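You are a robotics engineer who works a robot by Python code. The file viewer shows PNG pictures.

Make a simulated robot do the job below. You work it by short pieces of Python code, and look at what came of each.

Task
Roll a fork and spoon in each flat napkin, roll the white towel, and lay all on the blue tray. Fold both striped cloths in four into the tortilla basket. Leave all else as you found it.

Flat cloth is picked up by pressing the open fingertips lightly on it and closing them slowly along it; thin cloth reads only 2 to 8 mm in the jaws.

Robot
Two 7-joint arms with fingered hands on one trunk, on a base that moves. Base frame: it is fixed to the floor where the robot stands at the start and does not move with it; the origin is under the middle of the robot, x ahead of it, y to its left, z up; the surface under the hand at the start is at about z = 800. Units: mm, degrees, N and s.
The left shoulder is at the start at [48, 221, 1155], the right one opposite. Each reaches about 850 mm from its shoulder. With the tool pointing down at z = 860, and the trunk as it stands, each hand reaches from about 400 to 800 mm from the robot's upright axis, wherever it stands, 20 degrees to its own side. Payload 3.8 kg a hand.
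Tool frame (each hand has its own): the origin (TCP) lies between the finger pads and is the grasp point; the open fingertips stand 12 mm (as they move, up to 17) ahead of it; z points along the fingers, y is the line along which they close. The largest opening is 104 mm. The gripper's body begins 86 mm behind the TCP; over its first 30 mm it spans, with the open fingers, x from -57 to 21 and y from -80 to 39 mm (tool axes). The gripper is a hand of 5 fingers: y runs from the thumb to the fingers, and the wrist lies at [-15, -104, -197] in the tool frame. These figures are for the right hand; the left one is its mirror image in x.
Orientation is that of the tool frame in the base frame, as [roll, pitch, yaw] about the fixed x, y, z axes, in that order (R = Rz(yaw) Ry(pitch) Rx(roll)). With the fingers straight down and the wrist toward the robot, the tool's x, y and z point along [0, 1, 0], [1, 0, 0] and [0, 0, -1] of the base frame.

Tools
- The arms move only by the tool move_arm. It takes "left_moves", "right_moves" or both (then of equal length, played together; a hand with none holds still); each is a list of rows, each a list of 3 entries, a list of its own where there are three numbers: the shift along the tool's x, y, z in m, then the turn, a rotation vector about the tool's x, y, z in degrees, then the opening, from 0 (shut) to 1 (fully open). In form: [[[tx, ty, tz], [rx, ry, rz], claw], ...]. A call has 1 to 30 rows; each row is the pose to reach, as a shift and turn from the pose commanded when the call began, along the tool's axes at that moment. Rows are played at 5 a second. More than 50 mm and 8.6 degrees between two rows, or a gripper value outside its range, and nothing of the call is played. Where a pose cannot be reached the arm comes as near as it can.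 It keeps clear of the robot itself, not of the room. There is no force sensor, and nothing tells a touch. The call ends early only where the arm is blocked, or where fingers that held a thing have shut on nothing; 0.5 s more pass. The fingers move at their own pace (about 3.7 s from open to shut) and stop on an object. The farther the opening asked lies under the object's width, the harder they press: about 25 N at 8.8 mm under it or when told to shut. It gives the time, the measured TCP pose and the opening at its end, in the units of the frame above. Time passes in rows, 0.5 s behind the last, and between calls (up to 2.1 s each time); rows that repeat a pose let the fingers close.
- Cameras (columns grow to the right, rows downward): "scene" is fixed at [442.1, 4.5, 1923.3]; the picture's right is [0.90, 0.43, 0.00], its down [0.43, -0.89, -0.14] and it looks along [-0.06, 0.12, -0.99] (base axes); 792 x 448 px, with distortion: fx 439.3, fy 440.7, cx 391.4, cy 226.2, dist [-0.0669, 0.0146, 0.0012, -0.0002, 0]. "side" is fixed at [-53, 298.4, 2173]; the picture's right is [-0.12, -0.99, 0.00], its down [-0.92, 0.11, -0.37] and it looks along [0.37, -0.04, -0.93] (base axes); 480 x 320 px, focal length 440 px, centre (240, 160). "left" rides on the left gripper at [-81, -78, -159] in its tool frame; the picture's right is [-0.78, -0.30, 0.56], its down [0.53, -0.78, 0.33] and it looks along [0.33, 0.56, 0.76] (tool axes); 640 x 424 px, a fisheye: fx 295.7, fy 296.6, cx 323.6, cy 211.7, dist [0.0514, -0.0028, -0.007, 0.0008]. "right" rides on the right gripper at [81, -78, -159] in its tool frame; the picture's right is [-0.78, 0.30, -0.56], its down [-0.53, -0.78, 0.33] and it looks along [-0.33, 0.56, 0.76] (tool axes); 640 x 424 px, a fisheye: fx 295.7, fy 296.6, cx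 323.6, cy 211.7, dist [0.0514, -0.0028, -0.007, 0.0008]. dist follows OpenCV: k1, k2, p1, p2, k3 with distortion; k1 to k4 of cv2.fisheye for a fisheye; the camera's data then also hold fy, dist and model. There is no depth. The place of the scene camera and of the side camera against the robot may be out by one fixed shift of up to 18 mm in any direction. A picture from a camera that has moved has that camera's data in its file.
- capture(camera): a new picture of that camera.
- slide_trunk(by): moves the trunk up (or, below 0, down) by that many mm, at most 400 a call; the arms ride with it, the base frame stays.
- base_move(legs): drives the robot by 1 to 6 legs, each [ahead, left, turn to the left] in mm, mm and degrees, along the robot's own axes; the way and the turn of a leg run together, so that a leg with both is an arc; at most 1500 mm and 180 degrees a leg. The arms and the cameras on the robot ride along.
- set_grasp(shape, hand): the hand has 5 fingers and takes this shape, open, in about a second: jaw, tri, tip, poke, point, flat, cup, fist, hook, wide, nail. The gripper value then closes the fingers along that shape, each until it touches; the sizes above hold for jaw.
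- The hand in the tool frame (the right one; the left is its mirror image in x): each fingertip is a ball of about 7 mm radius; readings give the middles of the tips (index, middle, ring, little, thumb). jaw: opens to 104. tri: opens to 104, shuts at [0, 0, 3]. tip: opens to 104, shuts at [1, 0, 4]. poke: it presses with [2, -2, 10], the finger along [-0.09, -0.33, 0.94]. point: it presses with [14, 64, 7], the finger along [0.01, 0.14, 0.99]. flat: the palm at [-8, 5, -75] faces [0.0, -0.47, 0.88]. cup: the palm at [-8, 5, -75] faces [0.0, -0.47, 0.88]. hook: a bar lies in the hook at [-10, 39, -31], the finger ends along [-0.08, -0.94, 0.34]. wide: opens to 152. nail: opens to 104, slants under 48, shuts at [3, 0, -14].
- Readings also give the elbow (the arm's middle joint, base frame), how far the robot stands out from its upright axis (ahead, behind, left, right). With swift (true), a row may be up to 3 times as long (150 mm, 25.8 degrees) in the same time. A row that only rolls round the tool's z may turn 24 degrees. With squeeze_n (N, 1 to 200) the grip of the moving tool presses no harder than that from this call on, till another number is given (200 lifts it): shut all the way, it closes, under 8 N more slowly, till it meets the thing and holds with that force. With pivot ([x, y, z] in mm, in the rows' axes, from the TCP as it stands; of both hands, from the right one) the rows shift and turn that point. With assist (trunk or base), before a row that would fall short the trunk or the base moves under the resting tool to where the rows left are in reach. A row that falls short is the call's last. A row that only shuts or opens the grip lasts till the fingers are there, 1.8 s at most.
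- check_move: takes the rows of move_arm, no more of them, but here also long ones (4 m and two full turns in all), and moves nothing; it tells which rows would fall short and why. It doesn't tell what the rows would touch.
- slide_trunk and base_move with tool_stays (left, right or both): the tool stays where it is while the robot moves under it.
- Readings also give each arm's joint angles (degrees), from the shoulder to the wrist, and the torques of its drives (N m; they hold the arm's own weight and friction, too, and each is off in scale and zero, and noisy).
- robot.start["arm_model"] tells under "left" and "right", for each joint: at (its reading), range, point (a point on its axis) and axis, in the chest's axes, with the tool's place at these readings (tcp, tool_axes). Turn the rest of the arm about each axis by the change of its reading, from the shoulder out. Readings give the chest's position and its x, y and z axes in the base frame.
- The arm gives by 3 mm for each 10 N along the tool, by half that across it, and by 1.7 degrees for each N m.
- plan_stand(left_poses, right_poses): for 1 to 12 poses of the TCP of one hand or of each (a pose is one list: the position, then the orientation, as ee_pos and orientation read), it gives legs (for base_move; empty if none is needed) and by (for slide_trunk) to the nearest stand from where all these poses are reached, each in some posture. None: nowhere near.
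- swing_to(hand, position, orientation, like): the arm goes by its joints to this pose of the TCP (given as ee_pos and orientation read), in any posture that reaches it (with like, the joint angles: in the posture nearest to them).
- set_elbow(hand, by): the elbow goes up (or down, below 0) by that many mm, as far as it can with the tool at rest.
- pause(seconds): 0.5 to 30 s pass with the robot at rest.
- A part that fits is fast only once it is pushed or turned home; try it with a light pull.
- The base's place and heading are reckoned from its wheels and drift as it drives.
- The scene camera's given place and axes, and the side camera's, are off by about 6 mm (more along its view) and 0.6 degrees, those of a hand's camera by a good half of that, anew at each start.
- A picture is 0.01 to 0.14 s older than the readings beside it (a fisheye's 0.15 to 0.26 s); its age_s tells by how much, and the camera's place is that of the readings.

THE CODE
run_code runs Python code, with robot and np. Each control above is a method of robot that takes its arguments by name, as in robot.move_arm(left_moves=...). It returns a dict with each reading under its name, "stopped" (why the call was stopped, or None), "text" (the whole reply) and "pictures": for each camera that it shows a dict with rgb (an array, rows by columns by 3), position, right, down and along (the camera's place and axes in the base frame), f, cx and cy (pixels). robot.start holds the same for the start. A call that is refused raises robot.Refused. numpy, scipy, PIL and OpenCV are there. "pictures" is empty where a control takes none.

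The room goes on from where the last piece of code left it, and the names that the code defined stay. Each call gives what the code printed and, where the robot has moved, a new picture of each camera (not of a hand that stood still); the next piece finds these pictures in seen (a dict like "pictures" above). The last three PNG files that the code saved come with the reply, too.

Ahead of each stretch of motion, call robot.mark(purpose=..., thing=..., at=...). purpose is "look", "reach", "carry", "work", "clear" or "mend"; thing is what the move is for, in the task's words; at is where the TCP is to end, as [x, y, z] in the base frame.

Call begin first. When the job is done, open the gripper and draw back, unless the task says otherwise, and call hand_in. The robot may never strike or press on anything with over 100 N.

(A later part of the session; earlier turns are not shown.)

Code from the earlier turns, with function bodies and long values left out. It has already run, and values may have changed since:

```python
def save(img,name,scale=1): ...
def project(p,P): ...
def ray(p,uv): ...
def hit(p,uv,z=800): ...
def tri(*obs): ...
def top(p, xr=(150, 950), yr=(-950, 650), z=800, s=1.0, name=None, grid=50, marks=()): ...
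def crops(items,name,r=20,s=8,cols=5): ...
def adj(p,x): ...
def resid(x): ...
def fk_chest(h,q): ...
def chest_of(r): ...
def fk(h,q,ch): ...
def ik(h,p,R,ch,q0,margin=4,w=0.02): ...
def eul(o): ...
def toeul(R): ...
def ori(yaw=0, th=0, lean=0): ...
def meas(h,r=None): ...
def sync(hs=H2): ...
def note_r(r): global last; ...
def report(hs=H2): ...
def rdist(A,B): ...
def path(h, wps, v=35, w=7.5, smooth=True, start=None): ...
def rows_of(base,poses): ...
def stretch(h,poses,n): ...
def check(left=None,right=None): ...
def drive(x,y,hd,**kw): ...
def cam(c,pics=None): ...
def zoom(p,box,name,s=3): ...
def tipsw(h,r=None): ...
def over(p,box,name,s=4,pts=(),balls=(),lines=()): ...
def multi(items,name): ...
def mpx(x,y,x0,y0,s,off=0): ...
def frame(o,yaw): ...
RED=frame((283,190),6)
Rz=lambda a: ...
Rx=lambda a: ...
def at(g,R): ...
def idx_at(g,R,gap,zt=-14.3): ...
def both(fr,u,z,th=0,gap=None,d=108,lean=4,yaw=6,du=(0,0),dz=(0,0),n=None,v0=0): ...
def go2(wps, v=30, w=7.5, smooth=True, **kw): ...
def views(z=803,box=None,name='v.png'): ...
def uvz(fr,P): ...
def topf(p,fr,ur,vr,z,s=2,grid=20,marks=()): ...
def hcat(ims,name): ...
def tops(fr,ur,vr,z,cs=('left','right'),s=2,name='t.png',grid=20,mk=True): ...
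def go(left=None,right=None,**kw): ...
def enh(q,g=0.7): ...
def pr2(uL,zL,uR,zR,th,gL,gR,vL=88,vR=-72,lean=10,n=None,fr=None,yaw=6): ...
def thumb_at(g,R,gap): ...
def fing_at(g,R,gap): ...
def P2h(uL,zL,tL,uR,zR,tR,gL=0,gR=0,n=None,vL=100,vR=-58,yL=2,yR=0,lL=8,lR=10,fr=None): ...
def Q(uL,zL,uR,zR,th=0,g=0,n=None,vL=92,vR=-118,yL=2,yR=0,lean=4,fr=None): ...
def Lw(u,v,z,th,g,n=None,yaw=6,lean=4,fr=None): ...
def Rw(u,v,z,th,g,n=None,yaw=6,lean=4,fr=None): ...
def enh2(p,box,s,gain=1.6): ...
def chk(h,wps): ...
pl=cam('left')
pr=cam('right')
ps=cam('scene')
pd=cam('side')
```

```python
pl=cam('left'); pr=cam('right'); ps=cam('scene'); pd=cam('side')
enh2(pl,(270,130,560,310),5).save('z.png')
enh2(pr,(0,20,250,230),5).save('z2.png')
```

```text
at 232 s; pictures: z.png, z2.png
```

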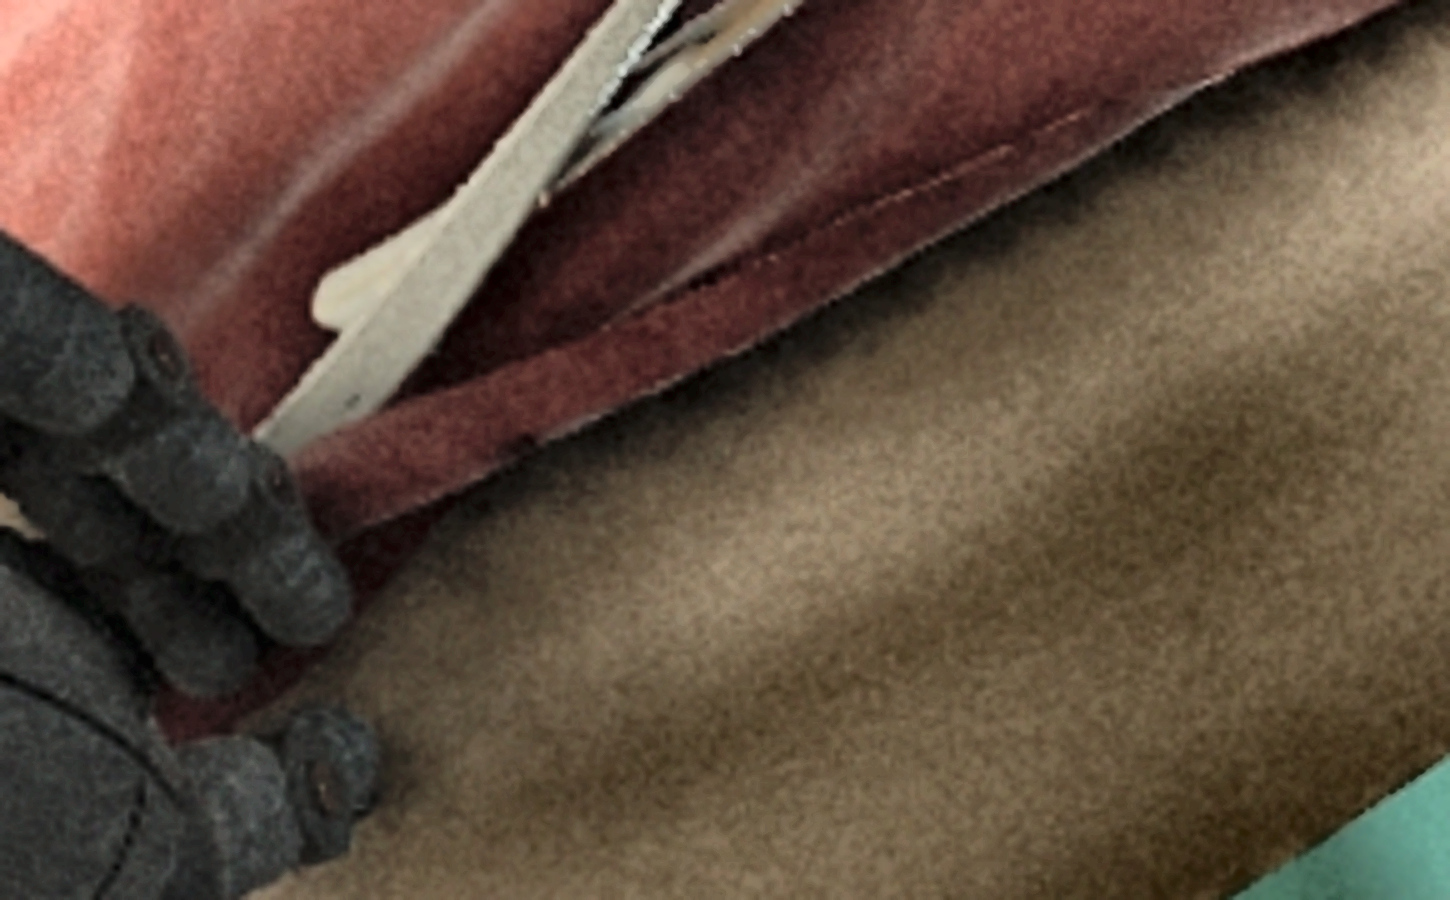

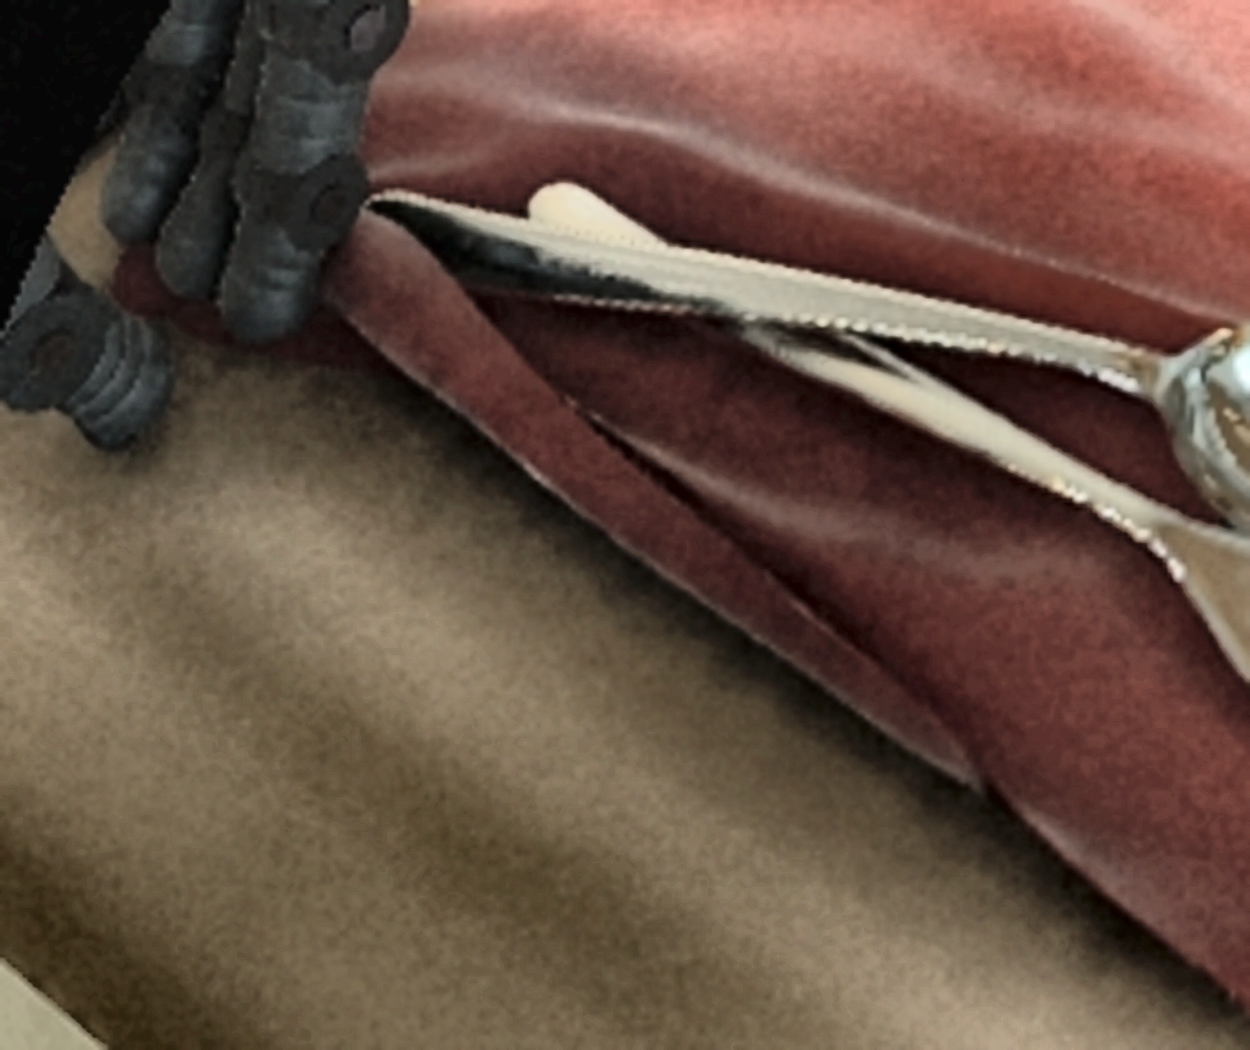

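```python
robot.mark(purpose='mend',thing='fork and spoon on red napkin',at=list(RED(109,-42,814.5)))
try:
    go2([[Lw(34,120,832,-2,14,2),Rw(36,-122,836,-2,16,2)],
         [Lw(58,160,858,0,36,7,lean=10),Rw(100,-50,856,1,78,7)],
         [Lw(58,162,858,0,36,3,lean=10),Rw(108,-42,826,1,78,3)]],quiet=True)
    print(uvz(RED,tipsw('right')).round(1))
except Exception as e: print('EXC',e)
views()
tops(RED,(0,200),(-190,200),806,cs=('left','right'),s=2.2,name='t2.png',grid=20,mk=True)
```

```text
left hand would fall short: row 4, 5, 6, 7, 8, 9, 10, 11, 12 (row 4: joint 4 at its end (1 is at the shoulder); short by 8.0 mm and 1.0 degrees; the last pose is in reach with the trunk moved by 50.0 mm; with assist the robot looks for a place from which the rows are in reach)
left fingertips at the last pose, as now bent (base frame): [[335.0, 351.0, 855.0], [334.0, 368.0, 854.0], [333.0, 385.0, 854.0], [332.0, 402.0, 864.0], [312.0, 355.0, 855.0]]
right fingertips at the last pose, as now bent (base frame): [[405.0, 167.0, 823.0], [407.0, 150.0, 822.0], [410.0, 133.0, 825.0], [413.0, 118.0, 836.0], [383.0, 159.0, 823.0]]
EXC not in reach; nothing moved
at 232 s; pictures: scene, side, v.png, t2.png
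```

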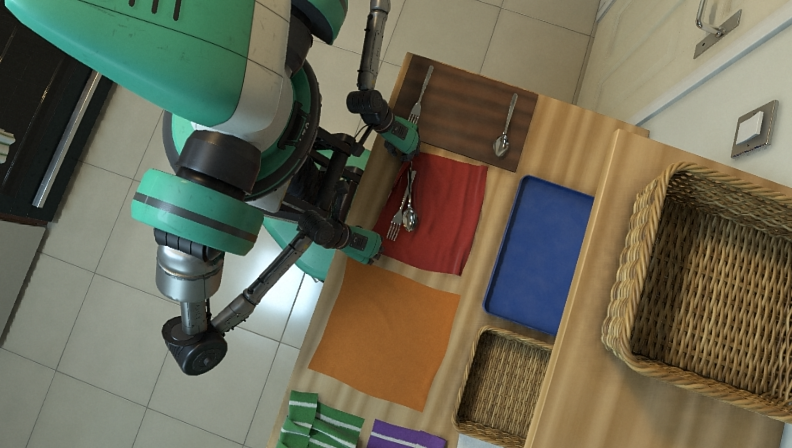

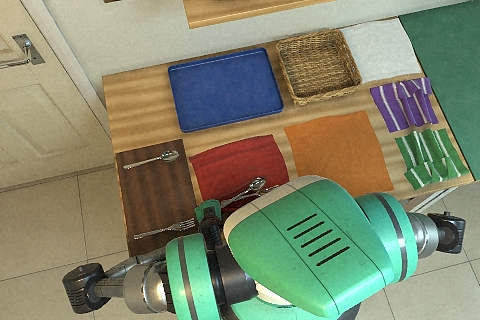

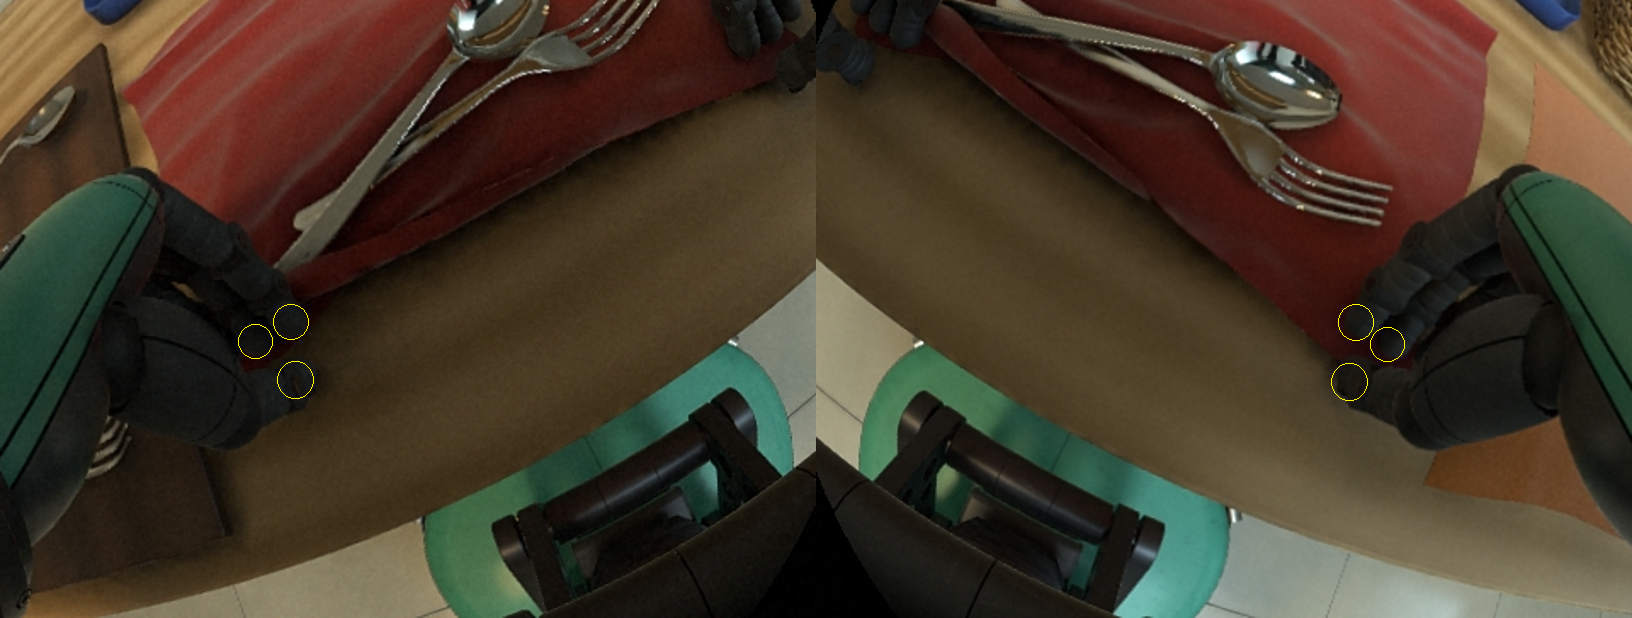

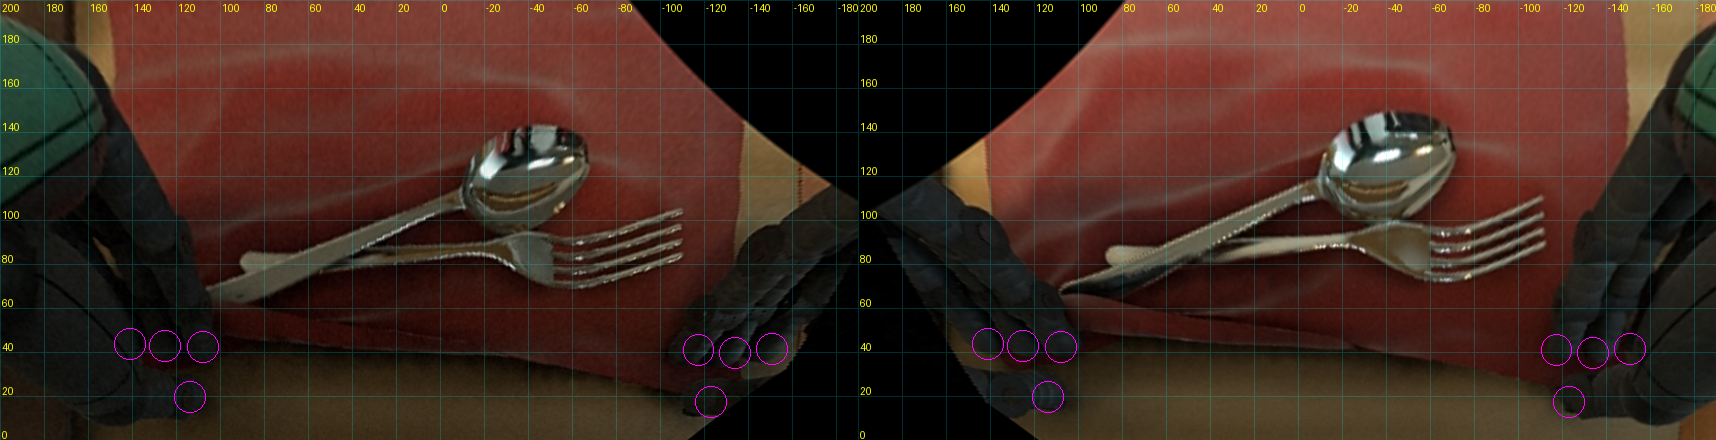

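```python
robot.mark(purpose='mend',thing='fork and spoon on red napkin',at=list(RED(109,-42,826)))
r=robot.slide_trunk(by=50); note_r(r); sync(); report()
try:
    go2([[Lw(56,160,858,0,36,7,lean=10),Rw(100,-50,856,1,78,7)],
         [Lw(58,162,858,0,36,4,lean=10),Rw(108,-42,826,1,78,4)]],quiet=True)
    print(uvz(RED,tipsw('right')).round(1))
except Exception as e: print('EXC',e)
views()
tops(RED,(0,200),(-190,200),806,cs=('left','right'),s=2.2,name='t2.png',grid=20,mk=True)
```

```text
left t 233.1 pos [300.3 305.7 858.5] err [0. 0. 0.] rot err [0. 0. 0.] gap 9.9 
   q [-4.8, 52.8, -51.4, 137.5, -5.2, -72.8, 71.1] elb [29.0, 598.0, 1094.8] 
   tq [4.55, 4.58, 2.97, 5.85, -0.65, 0.13, 0.04] 
   tips [[-6.1, 11.3, 3.9], [10.9, 11.3, 4.2], [27.2, 12.2, -0.1], [42.5, 13.3, -13.2], [-0.1, -11.6, 2.7]]
right t 233.1 pos [325.8  70.2 861.3] err [0. 0. 0.] rot err [0. 0. 0.] gap 8.0 
   q [-21.4, 40.2, -35.0, 137.9, -8.5, -71.6, 55.5] elb [54.2, -241.1, 1066.0] 
   tq [-0.17, 4.13, 2.26, 4.37, -0.68, 0.06, -0.01] 
   tips [[5.5, 11.4, 3.6], [-11.3, 10.5, 3.9], [-27.8, 12.1, -0.1], [-42.2, 14.4, -12.5], [-0.4, -12.2, 3.3]]
[[154.7 -36.2 823. ]
 [154.9 -52.9 822.4]
 [155.1 -70.  825. ]
 [154.9 -86.1 838.7]
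 [ 61.7 -41.9 823.3]]
at 236 s; pictures: scene, right, left, side, v.png, t2.png
```

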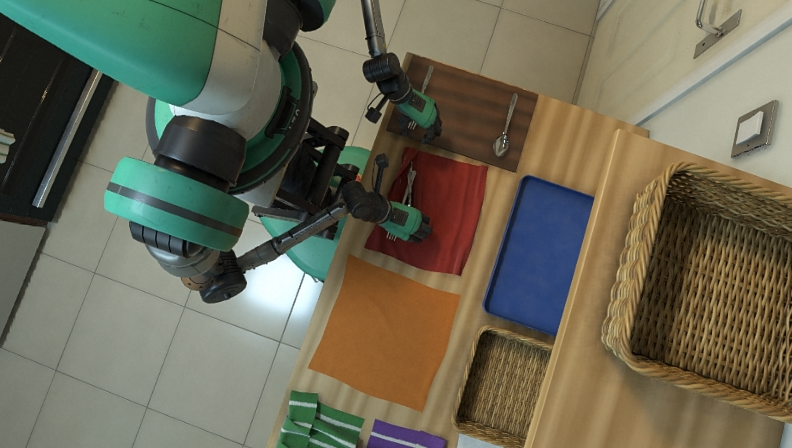

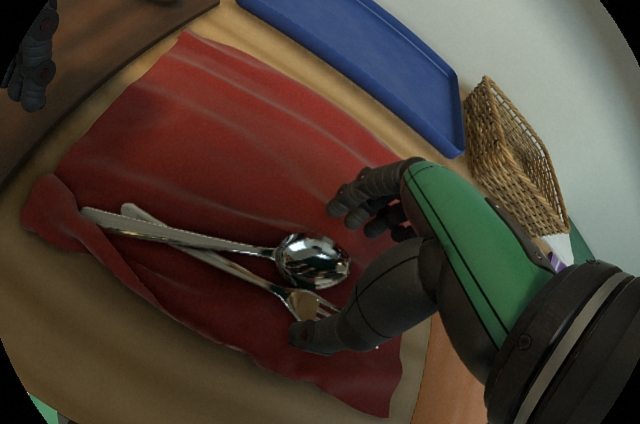

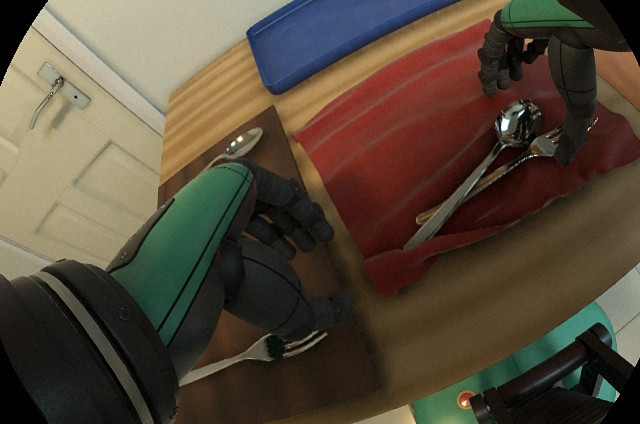

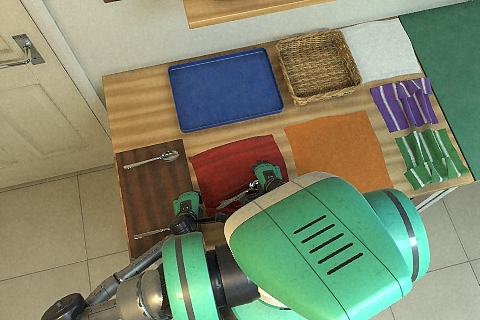

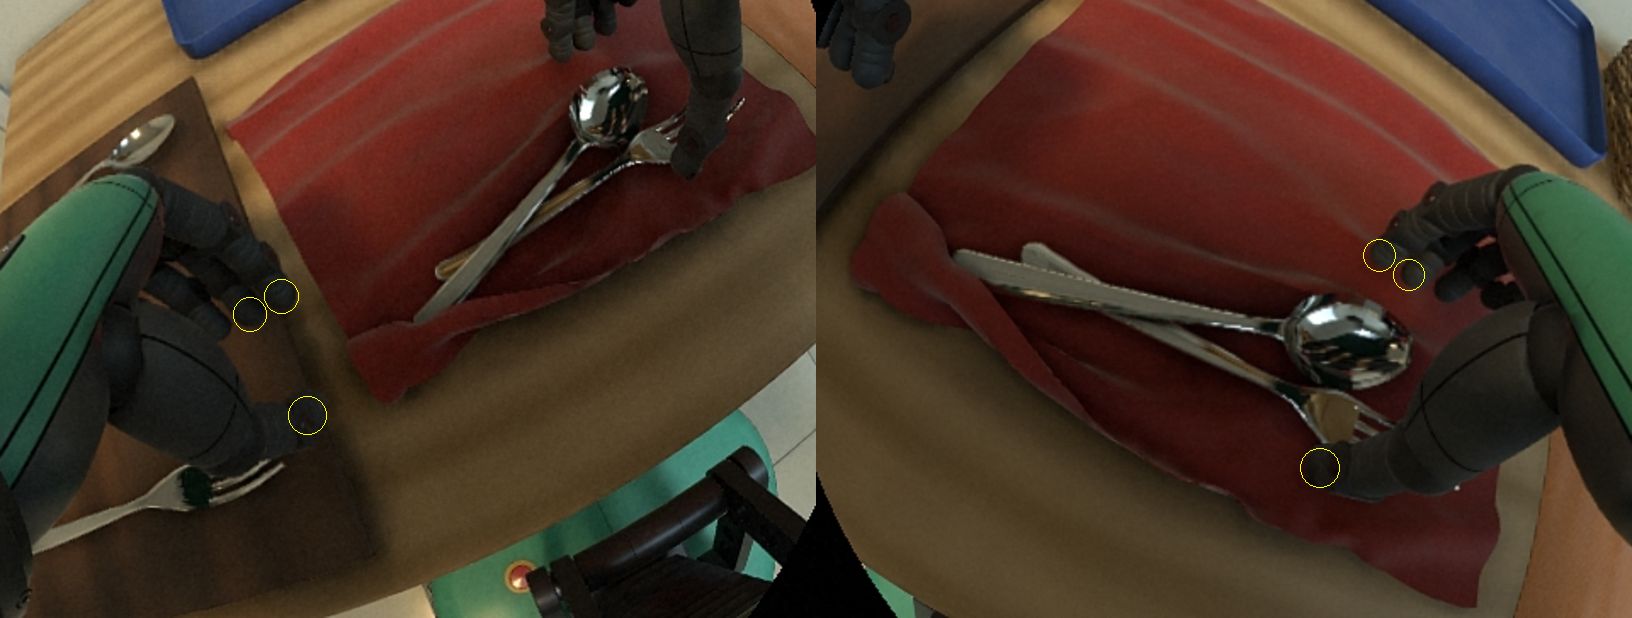

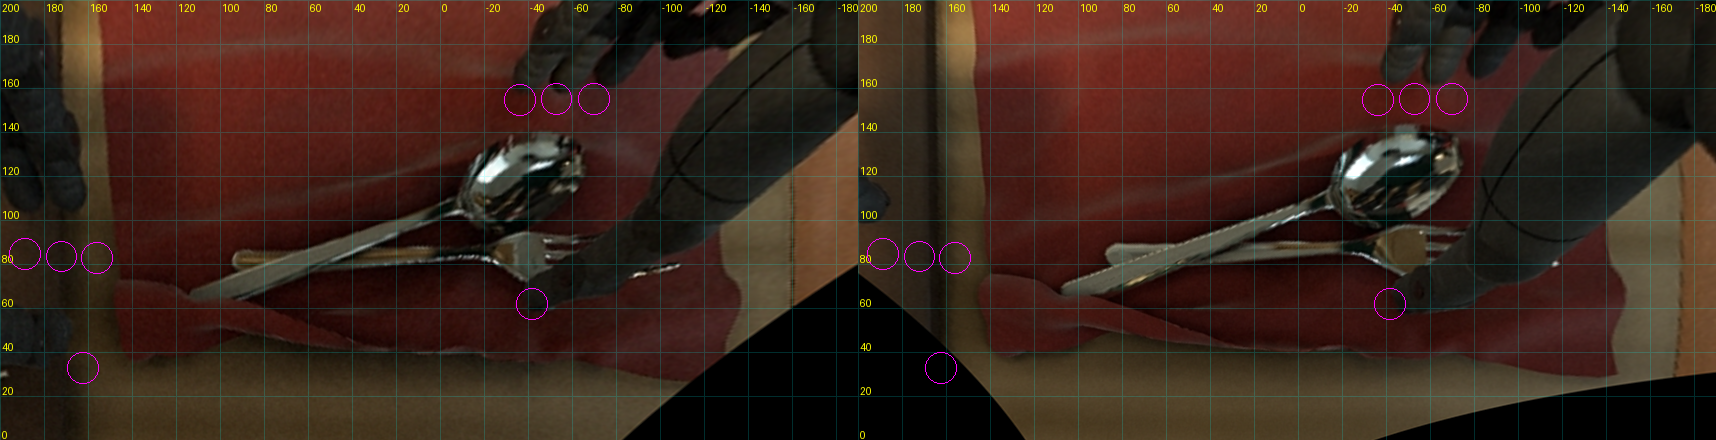

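```python
robot.mark(purpose='work',thing='fork and spoon on red napkin',at=list(RED(110,-47,815)))
try:
    go(right=path('right',[Rw(107,-47,815,1,78,2),Rw(109,-47,815,1.5,36,11)]),squeeze_n=5)
except Exception as e: print('EXC',e)
views()
```

```text
right t 240.5 pos [397.1 154.4 816.1] err [ 0.8 -0.3  1.1] rot err [-0.1  0.1 -0.1] gap 36.1 
   q [-6.6, 22.0, -44.0, 115.9, -17.9, -67.1, 54.4] elb [96.0, -149.9, 1012.0] 
   tq [1.67, -2.12, 0.44, 3.95, -0.53, 0.12, 0.04] 
   tips [[5.7, 24.8, 3.6], [-10.8, 25.1, 3.6], [-27.4, 24.9, -0.1], [-42.8, 27.4, -11.5], [0.0, -25.3, 3.4]]
at 241 s; pictures: scene, right, side, v.png
```

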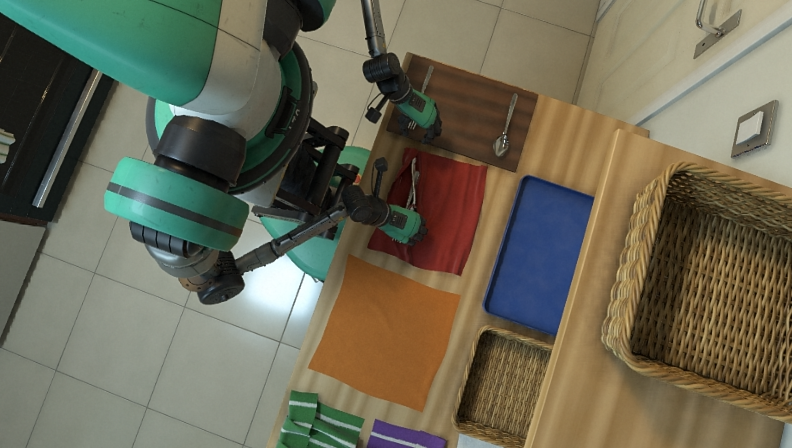

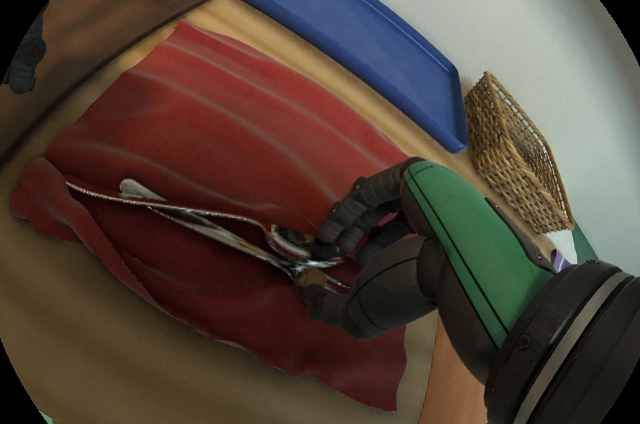

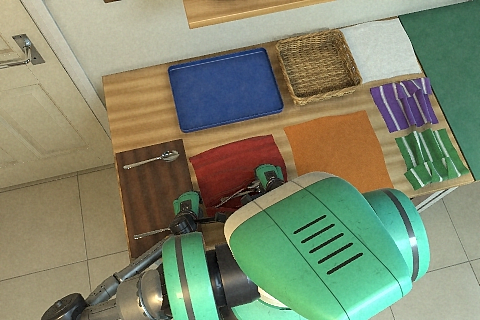

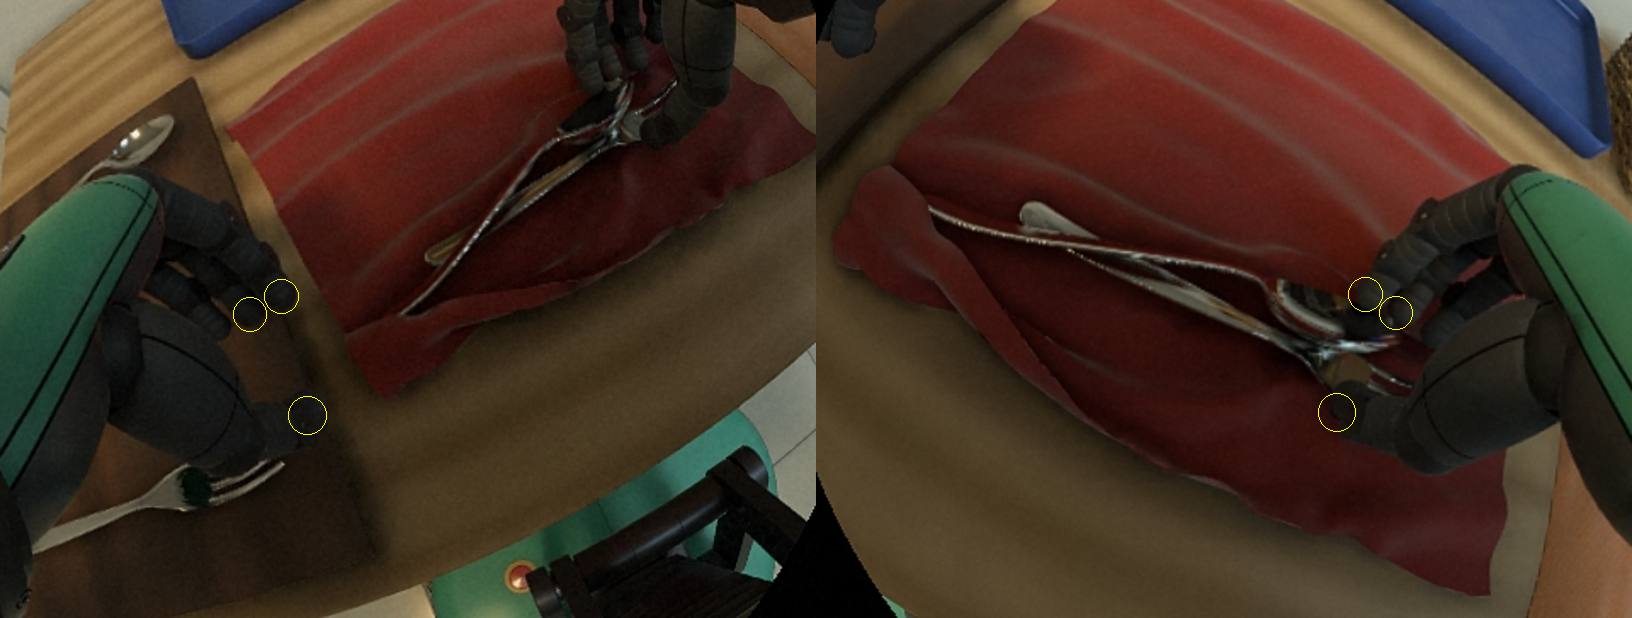

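```python
robot.mark(purpose='reach',thing='red napkin',at=list(RED(50,-124,835)))
try:
    go(right=path('right',[Rw(102,-47,823,1.5,38,3),Rw(96,-47,850,1.5,40,3),Rw(56,-120,846,1.5,30,5)]),squeeze_n=20)
except Exception as e: print('EXC',e)
views()
tops(RED,(0,200),(-190,200),806,cs=('left','right'),s=2.2,name='t2.png',grid=20,mk=True)
pl=cam('left'); enh2(pl,(340,200,520,320),8).save('z.png')
```

```text
right t 243.2 pos [350.7  76.2 846.8] err [-0.5 -0.3  0.8] rot err [ 0.1  0.  -0. ] gap 30.4 
   q [-19.4, 39.2, -37.3, 132.9, -14.7, -65.3, 58.5] elb [60.0, -235.0, 1060.9] 
   tq [0.61, 2.52, 1.97, 4.34, -0.72, 0.07, -0.01] 
   tips [[6.5, 20.6, 3.5], [-10.9, 22.0, 4.2], [-28.0, 23.1, -0.1], [-43.6, 25.1, -12.3], [-0.2, -21.0, 2.2]]
at 243 s; pictures: scene, right, side, v.png, t2.png, z.png
```

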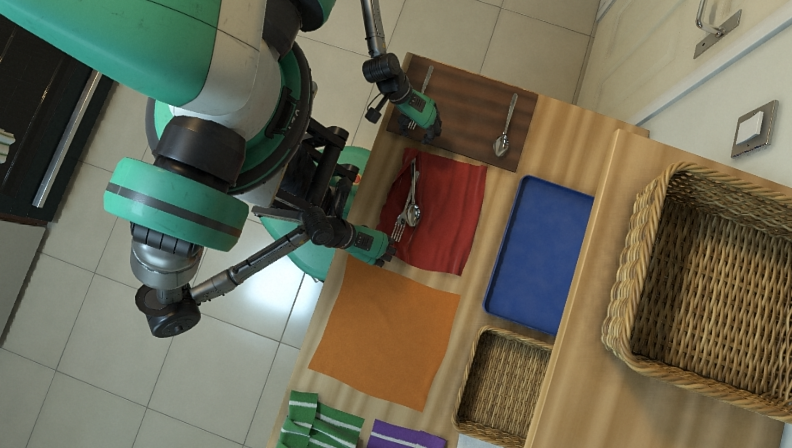

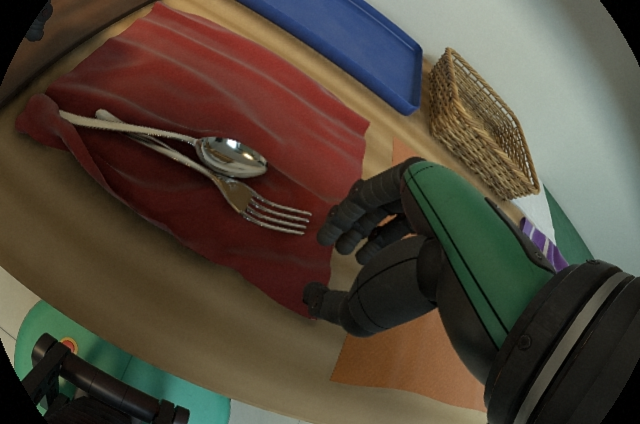

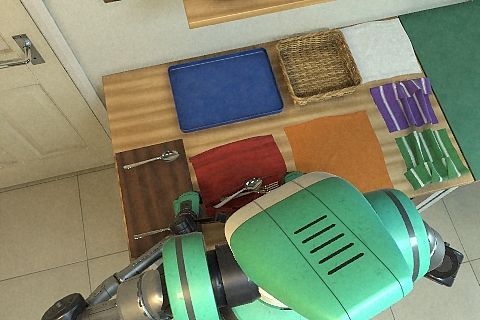

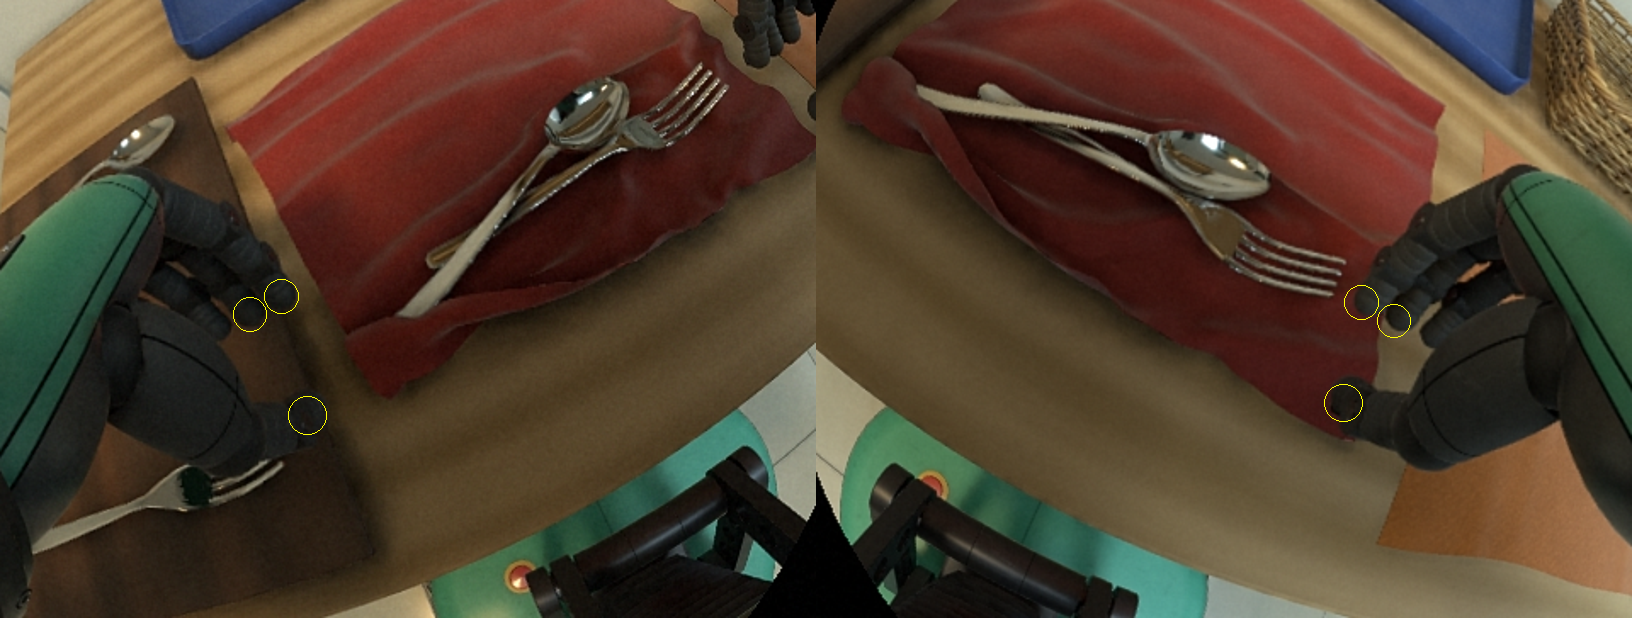

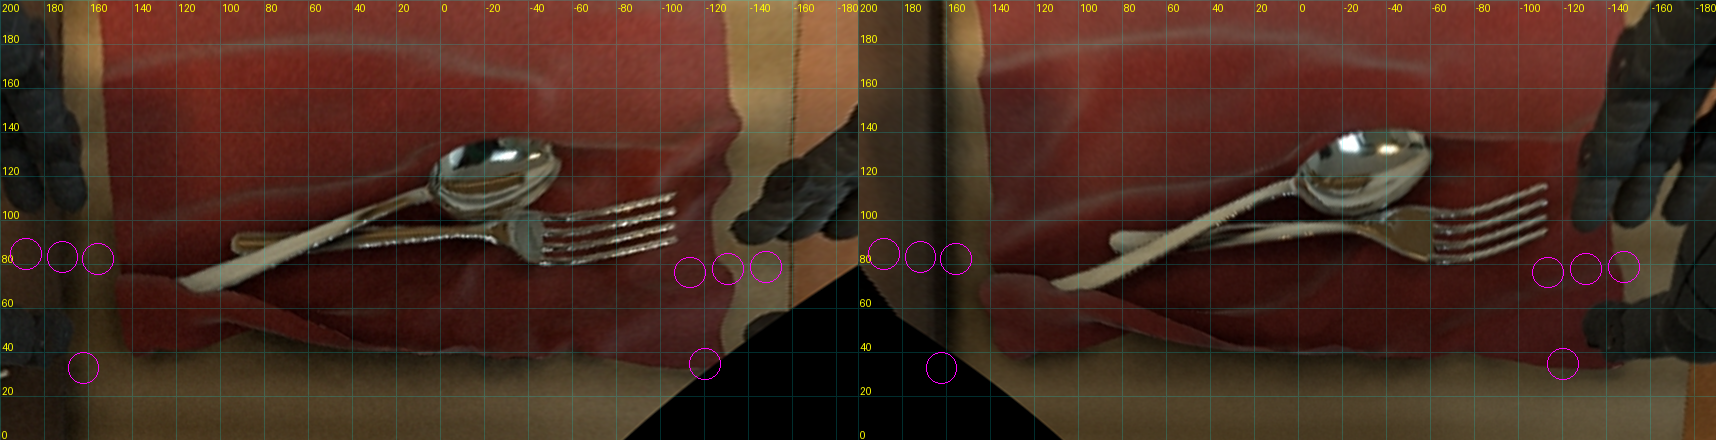

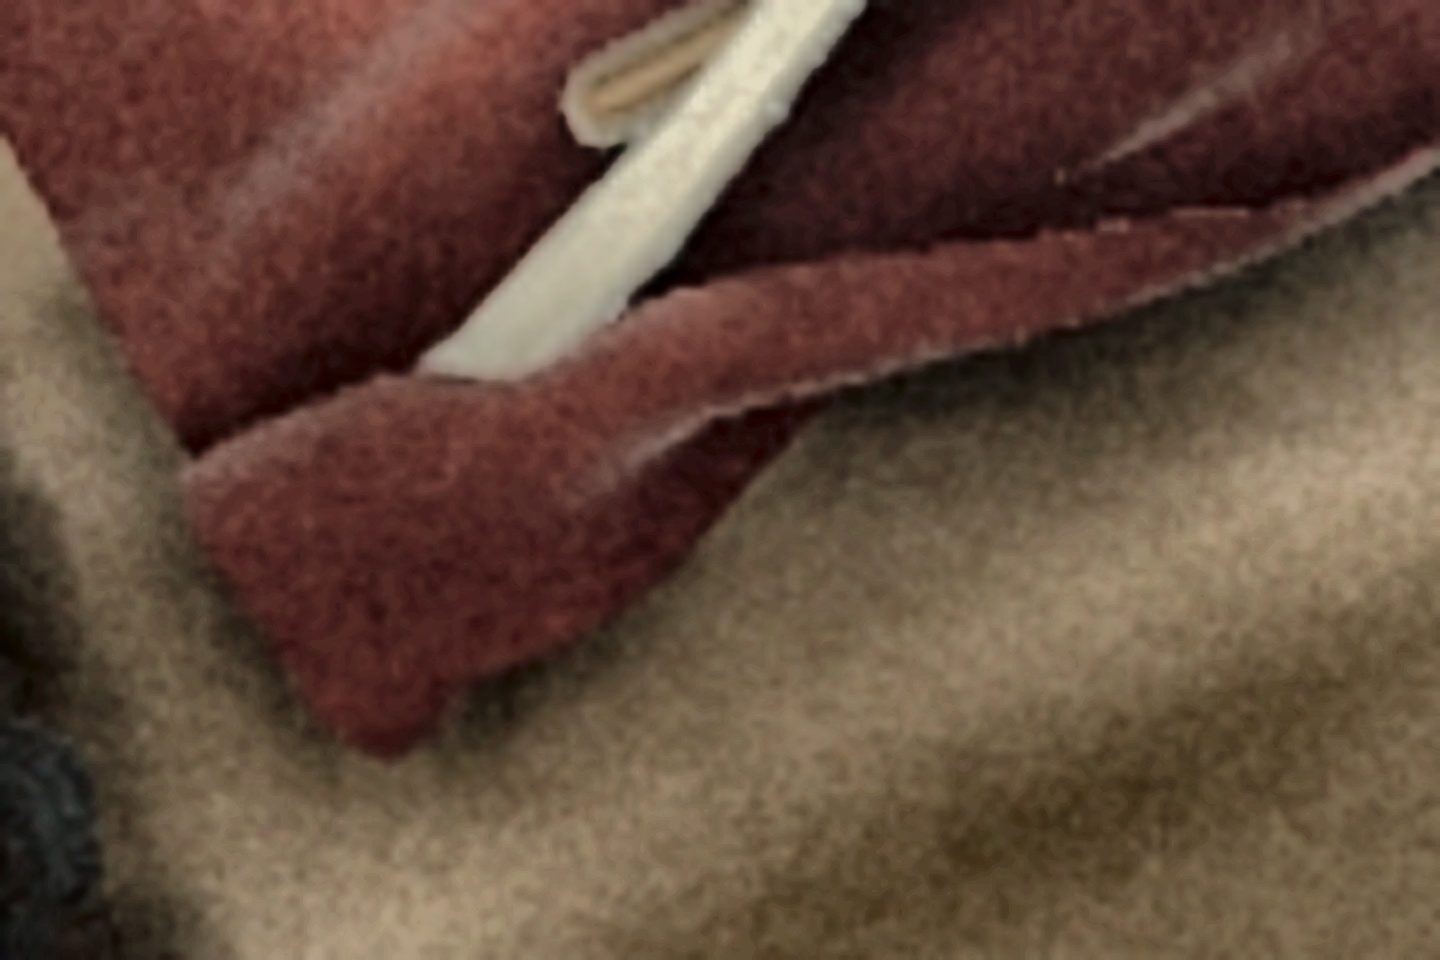

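```python
robot.mark(purpose='reach',thing='red napkin',at=list(RED(52,0,811)))
try:
    go2([[Lw(47,128,836,2,18,4),Rw(57,-121,832,2,23,4)],[Lw(45,126,809.5,2.5,18,4),Rw(57,-121,811.3,2.5,23,4)]])
    print(uvz(RED,tipsw('left')).round(1),uvz(RED,tipsw('right')).round(1))
except Exception as e: print('EXC',e)
pl=cam('left'); pr=cam('right')
multi([(pl,(250,180,410,340),5),(pr,(230,180,390,340),5)],'z.png')
```

```text
left t 245.3 pos [315.2 320.2 810.9] err [0.6 0.2 1.4] rot err [-0.2 -0.2 -0.1] gap 17.1 
   q [-10.1, 51.6, -50.8, 128.0, -18.1, -59.9, 76.4] elb [11.2, 592.0, 1092.0] 
   tq [3.41, 4.27, 2.21, 5.21, -0.42, 0.02, -0.05] 
   tips [[-5.9, 15.5, 4.0], [10.8, 15.8, 3.6], [27.0, 17.3, 0.2], [42.8, 18.4, -12.7], [-0.4, -16.1, 3.0]]
right t 245.3 pos [352.5  74.7 813.1] err [ 0.2 -0.9  1.8] rot err [-0.1 -0.   0. ] gap 23.2 
   q [-20.2, 37.8, -38.0, 126.7, -18.6, -59.4, 60.7] elb [54.0, -229.1, 1058.0] 
   tq [0.03, 3.58, 1.57, 3.67, -0.63, 0.08, 0.0] 
   tips [[5.8, 18.9, 4.2], [-10.6, 17.2, 3.9], [-27.7, 19.8, -0.2], [-43.2, 21.2, -12.1], [-0.3, -20.4, 2.4]]
[[ 61.3 119.9 808.1]
 [ 61.6 136.6 807.3]
 [ 63.1 153.  809.5]
 [ 63.6 169.7 821.3]
 [ 29.7 125.5 807.2]] [[  76.1 -115.9  810.1]
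 [  74.5 -132.2  809.2]
 [  76.9 -149.6  812.3]
 [  77.9 -165.8  823.1]
 [  36.8 -122.1  809.8]]
at 245 s; pictures: scene, right, left, side, z.png
```

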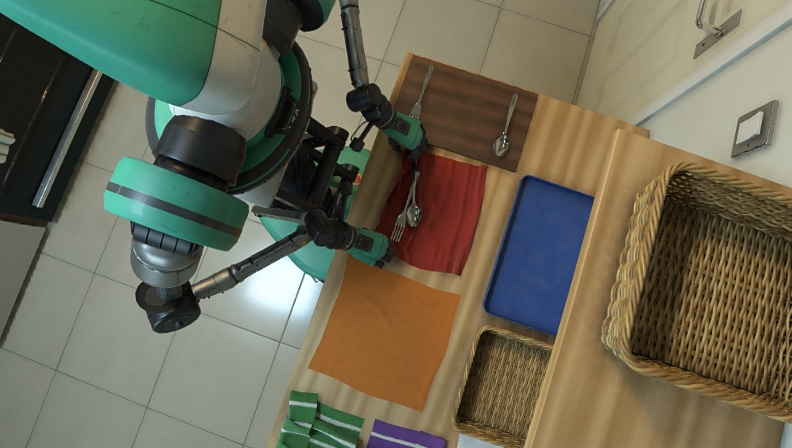

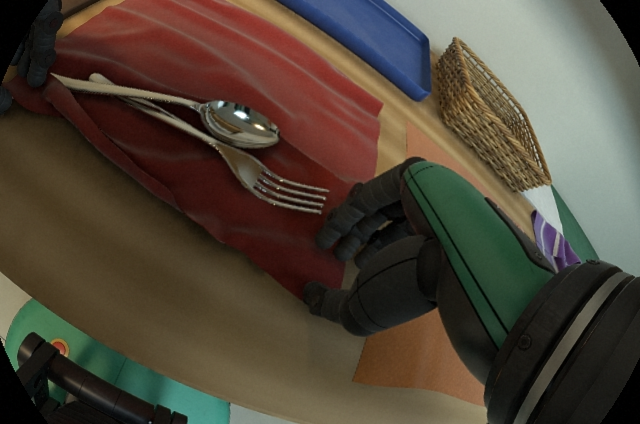

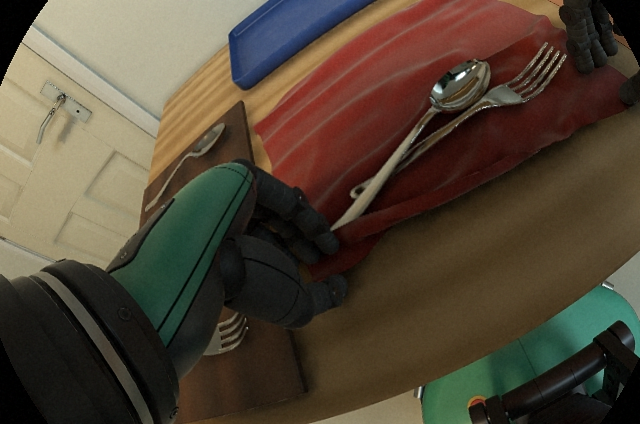

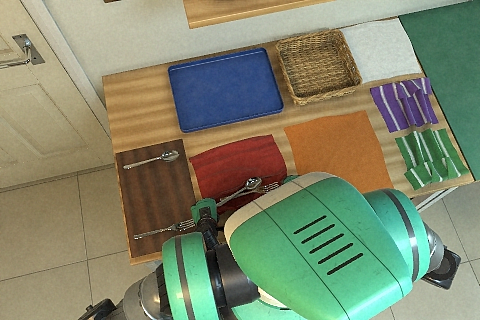

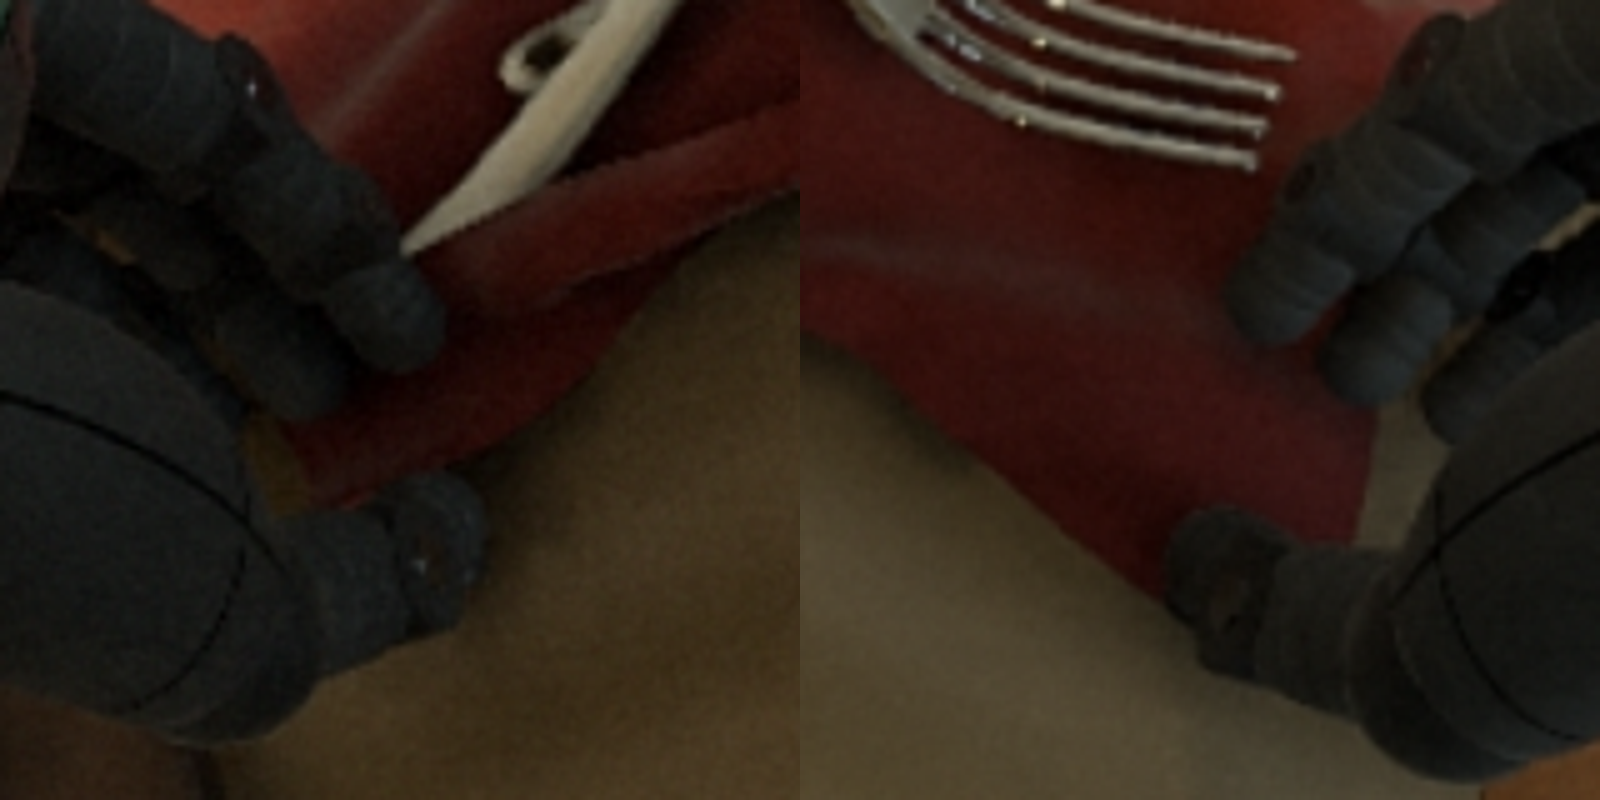

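```python
robot.mark(purpose='work',thing='red napkin',at=list(RED(60,0,835)))
try:
    go2([[Lw(52,126,809.3,4,0,9),Rw(66,-121,811,4,0,9)],[Lw(52,126,809.8,4,0,2),Rw(66,-121,811.5,4,0,2)]],squeeze_n=4)
    go2([[Lw(52,126,812,4,0,2),Rw(66,-121,814,4,0,2)],[Lw(56,128,836,0,0,3),Rw(68,-123,836,0,0,3)]],squeeze_n=8)
except Exception as e: print('EXC',e)
views()
```

```text
left t 248.0 pos [322.4 321.  810.6] err [0.9 0.3 0.8] rot err [-0.1 -0.3 -0.1] gap 4.2 
   q [-10.0, 51.1, -50.6, 127.2, -19.9, -59.1, 76.9] elb [11.0, 590.1, 1090.1] 
   tq [3.43, 3.96, 2.72, 5.27, -0.7, 0.21, -0.01] 
   tips [[-6.3, 8.3, 2.4], [11.2, 7.2, 3.0], [26.3, 3.6, 0.5], [42.8, 5.6, -12.2], [-0.5, -5.3, 2.1]]
right t 248.0 pos [361.5  76.5 812.1] err [ 0.2 -0.1  0.6] rot err [-0.1 -0.   0. ] gap 7.2 
   q [-19.5, 37.0, -38.0, 125.5, -19.9, -58.0, 61.0] elb [56.1, -225.7, 1054.9] 
   tq [0.05, 3.14, 2.01, 4.13, -0.62, 0.05, 0.0] 
   tips [[6.4, 7.9, 4.3], [-11.3, 10.5, 3.7], [-28.3, 6.5, -0.3], [-43.3, 8.5, -11.0], [-0.3, -8.2, 2.3]]
left t 249.6 pos [326.6 323.6 836.4] err [1.3 0.4 0.4] rot err [-0.1 -0.4  0. ] gap 0.4 
   q [-7.1, 52.9, -48.6, 131.8, -9.5, -64.1, 72.1] elb [22.0, 598.1, 1097.2] 
   tq [4.52, 4.15, 2.91, 5.46, -0.68, 0.14, -0.05] 
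   tips [[-5.9, 7.9, 3.9], [10.9, 6.0, 3.7], [27.2, 2.2, 1.0], [42.7, 4.4, -12.1], [0.3, -3.9, 2.4]]
right t 249.6 pos [363.5  74.5 836.4] err [ 0.  -0.3  0.4] rot err [-0.2 -0.3 -0. ] gap 3.8 
   q [-17.1, 38.0, -36.5, 129.8, -11.7, -65.0, 56.6] elb [68.0, -229.0, 1054.9] 
   tq [1.02, 3.48, 2.55, 4.42, -0.58, 0.02, -0.02] 
   tips [[6.9, 7.7, 2.8], [-10.4, 5.9, 2.7], [-28.3, 4.4, -0.3], [-43.0, 4.9, -12.2], [0.6, -3.3, 0.6]]
at 250 s; pictures: scene, right, left, side, v.png
```

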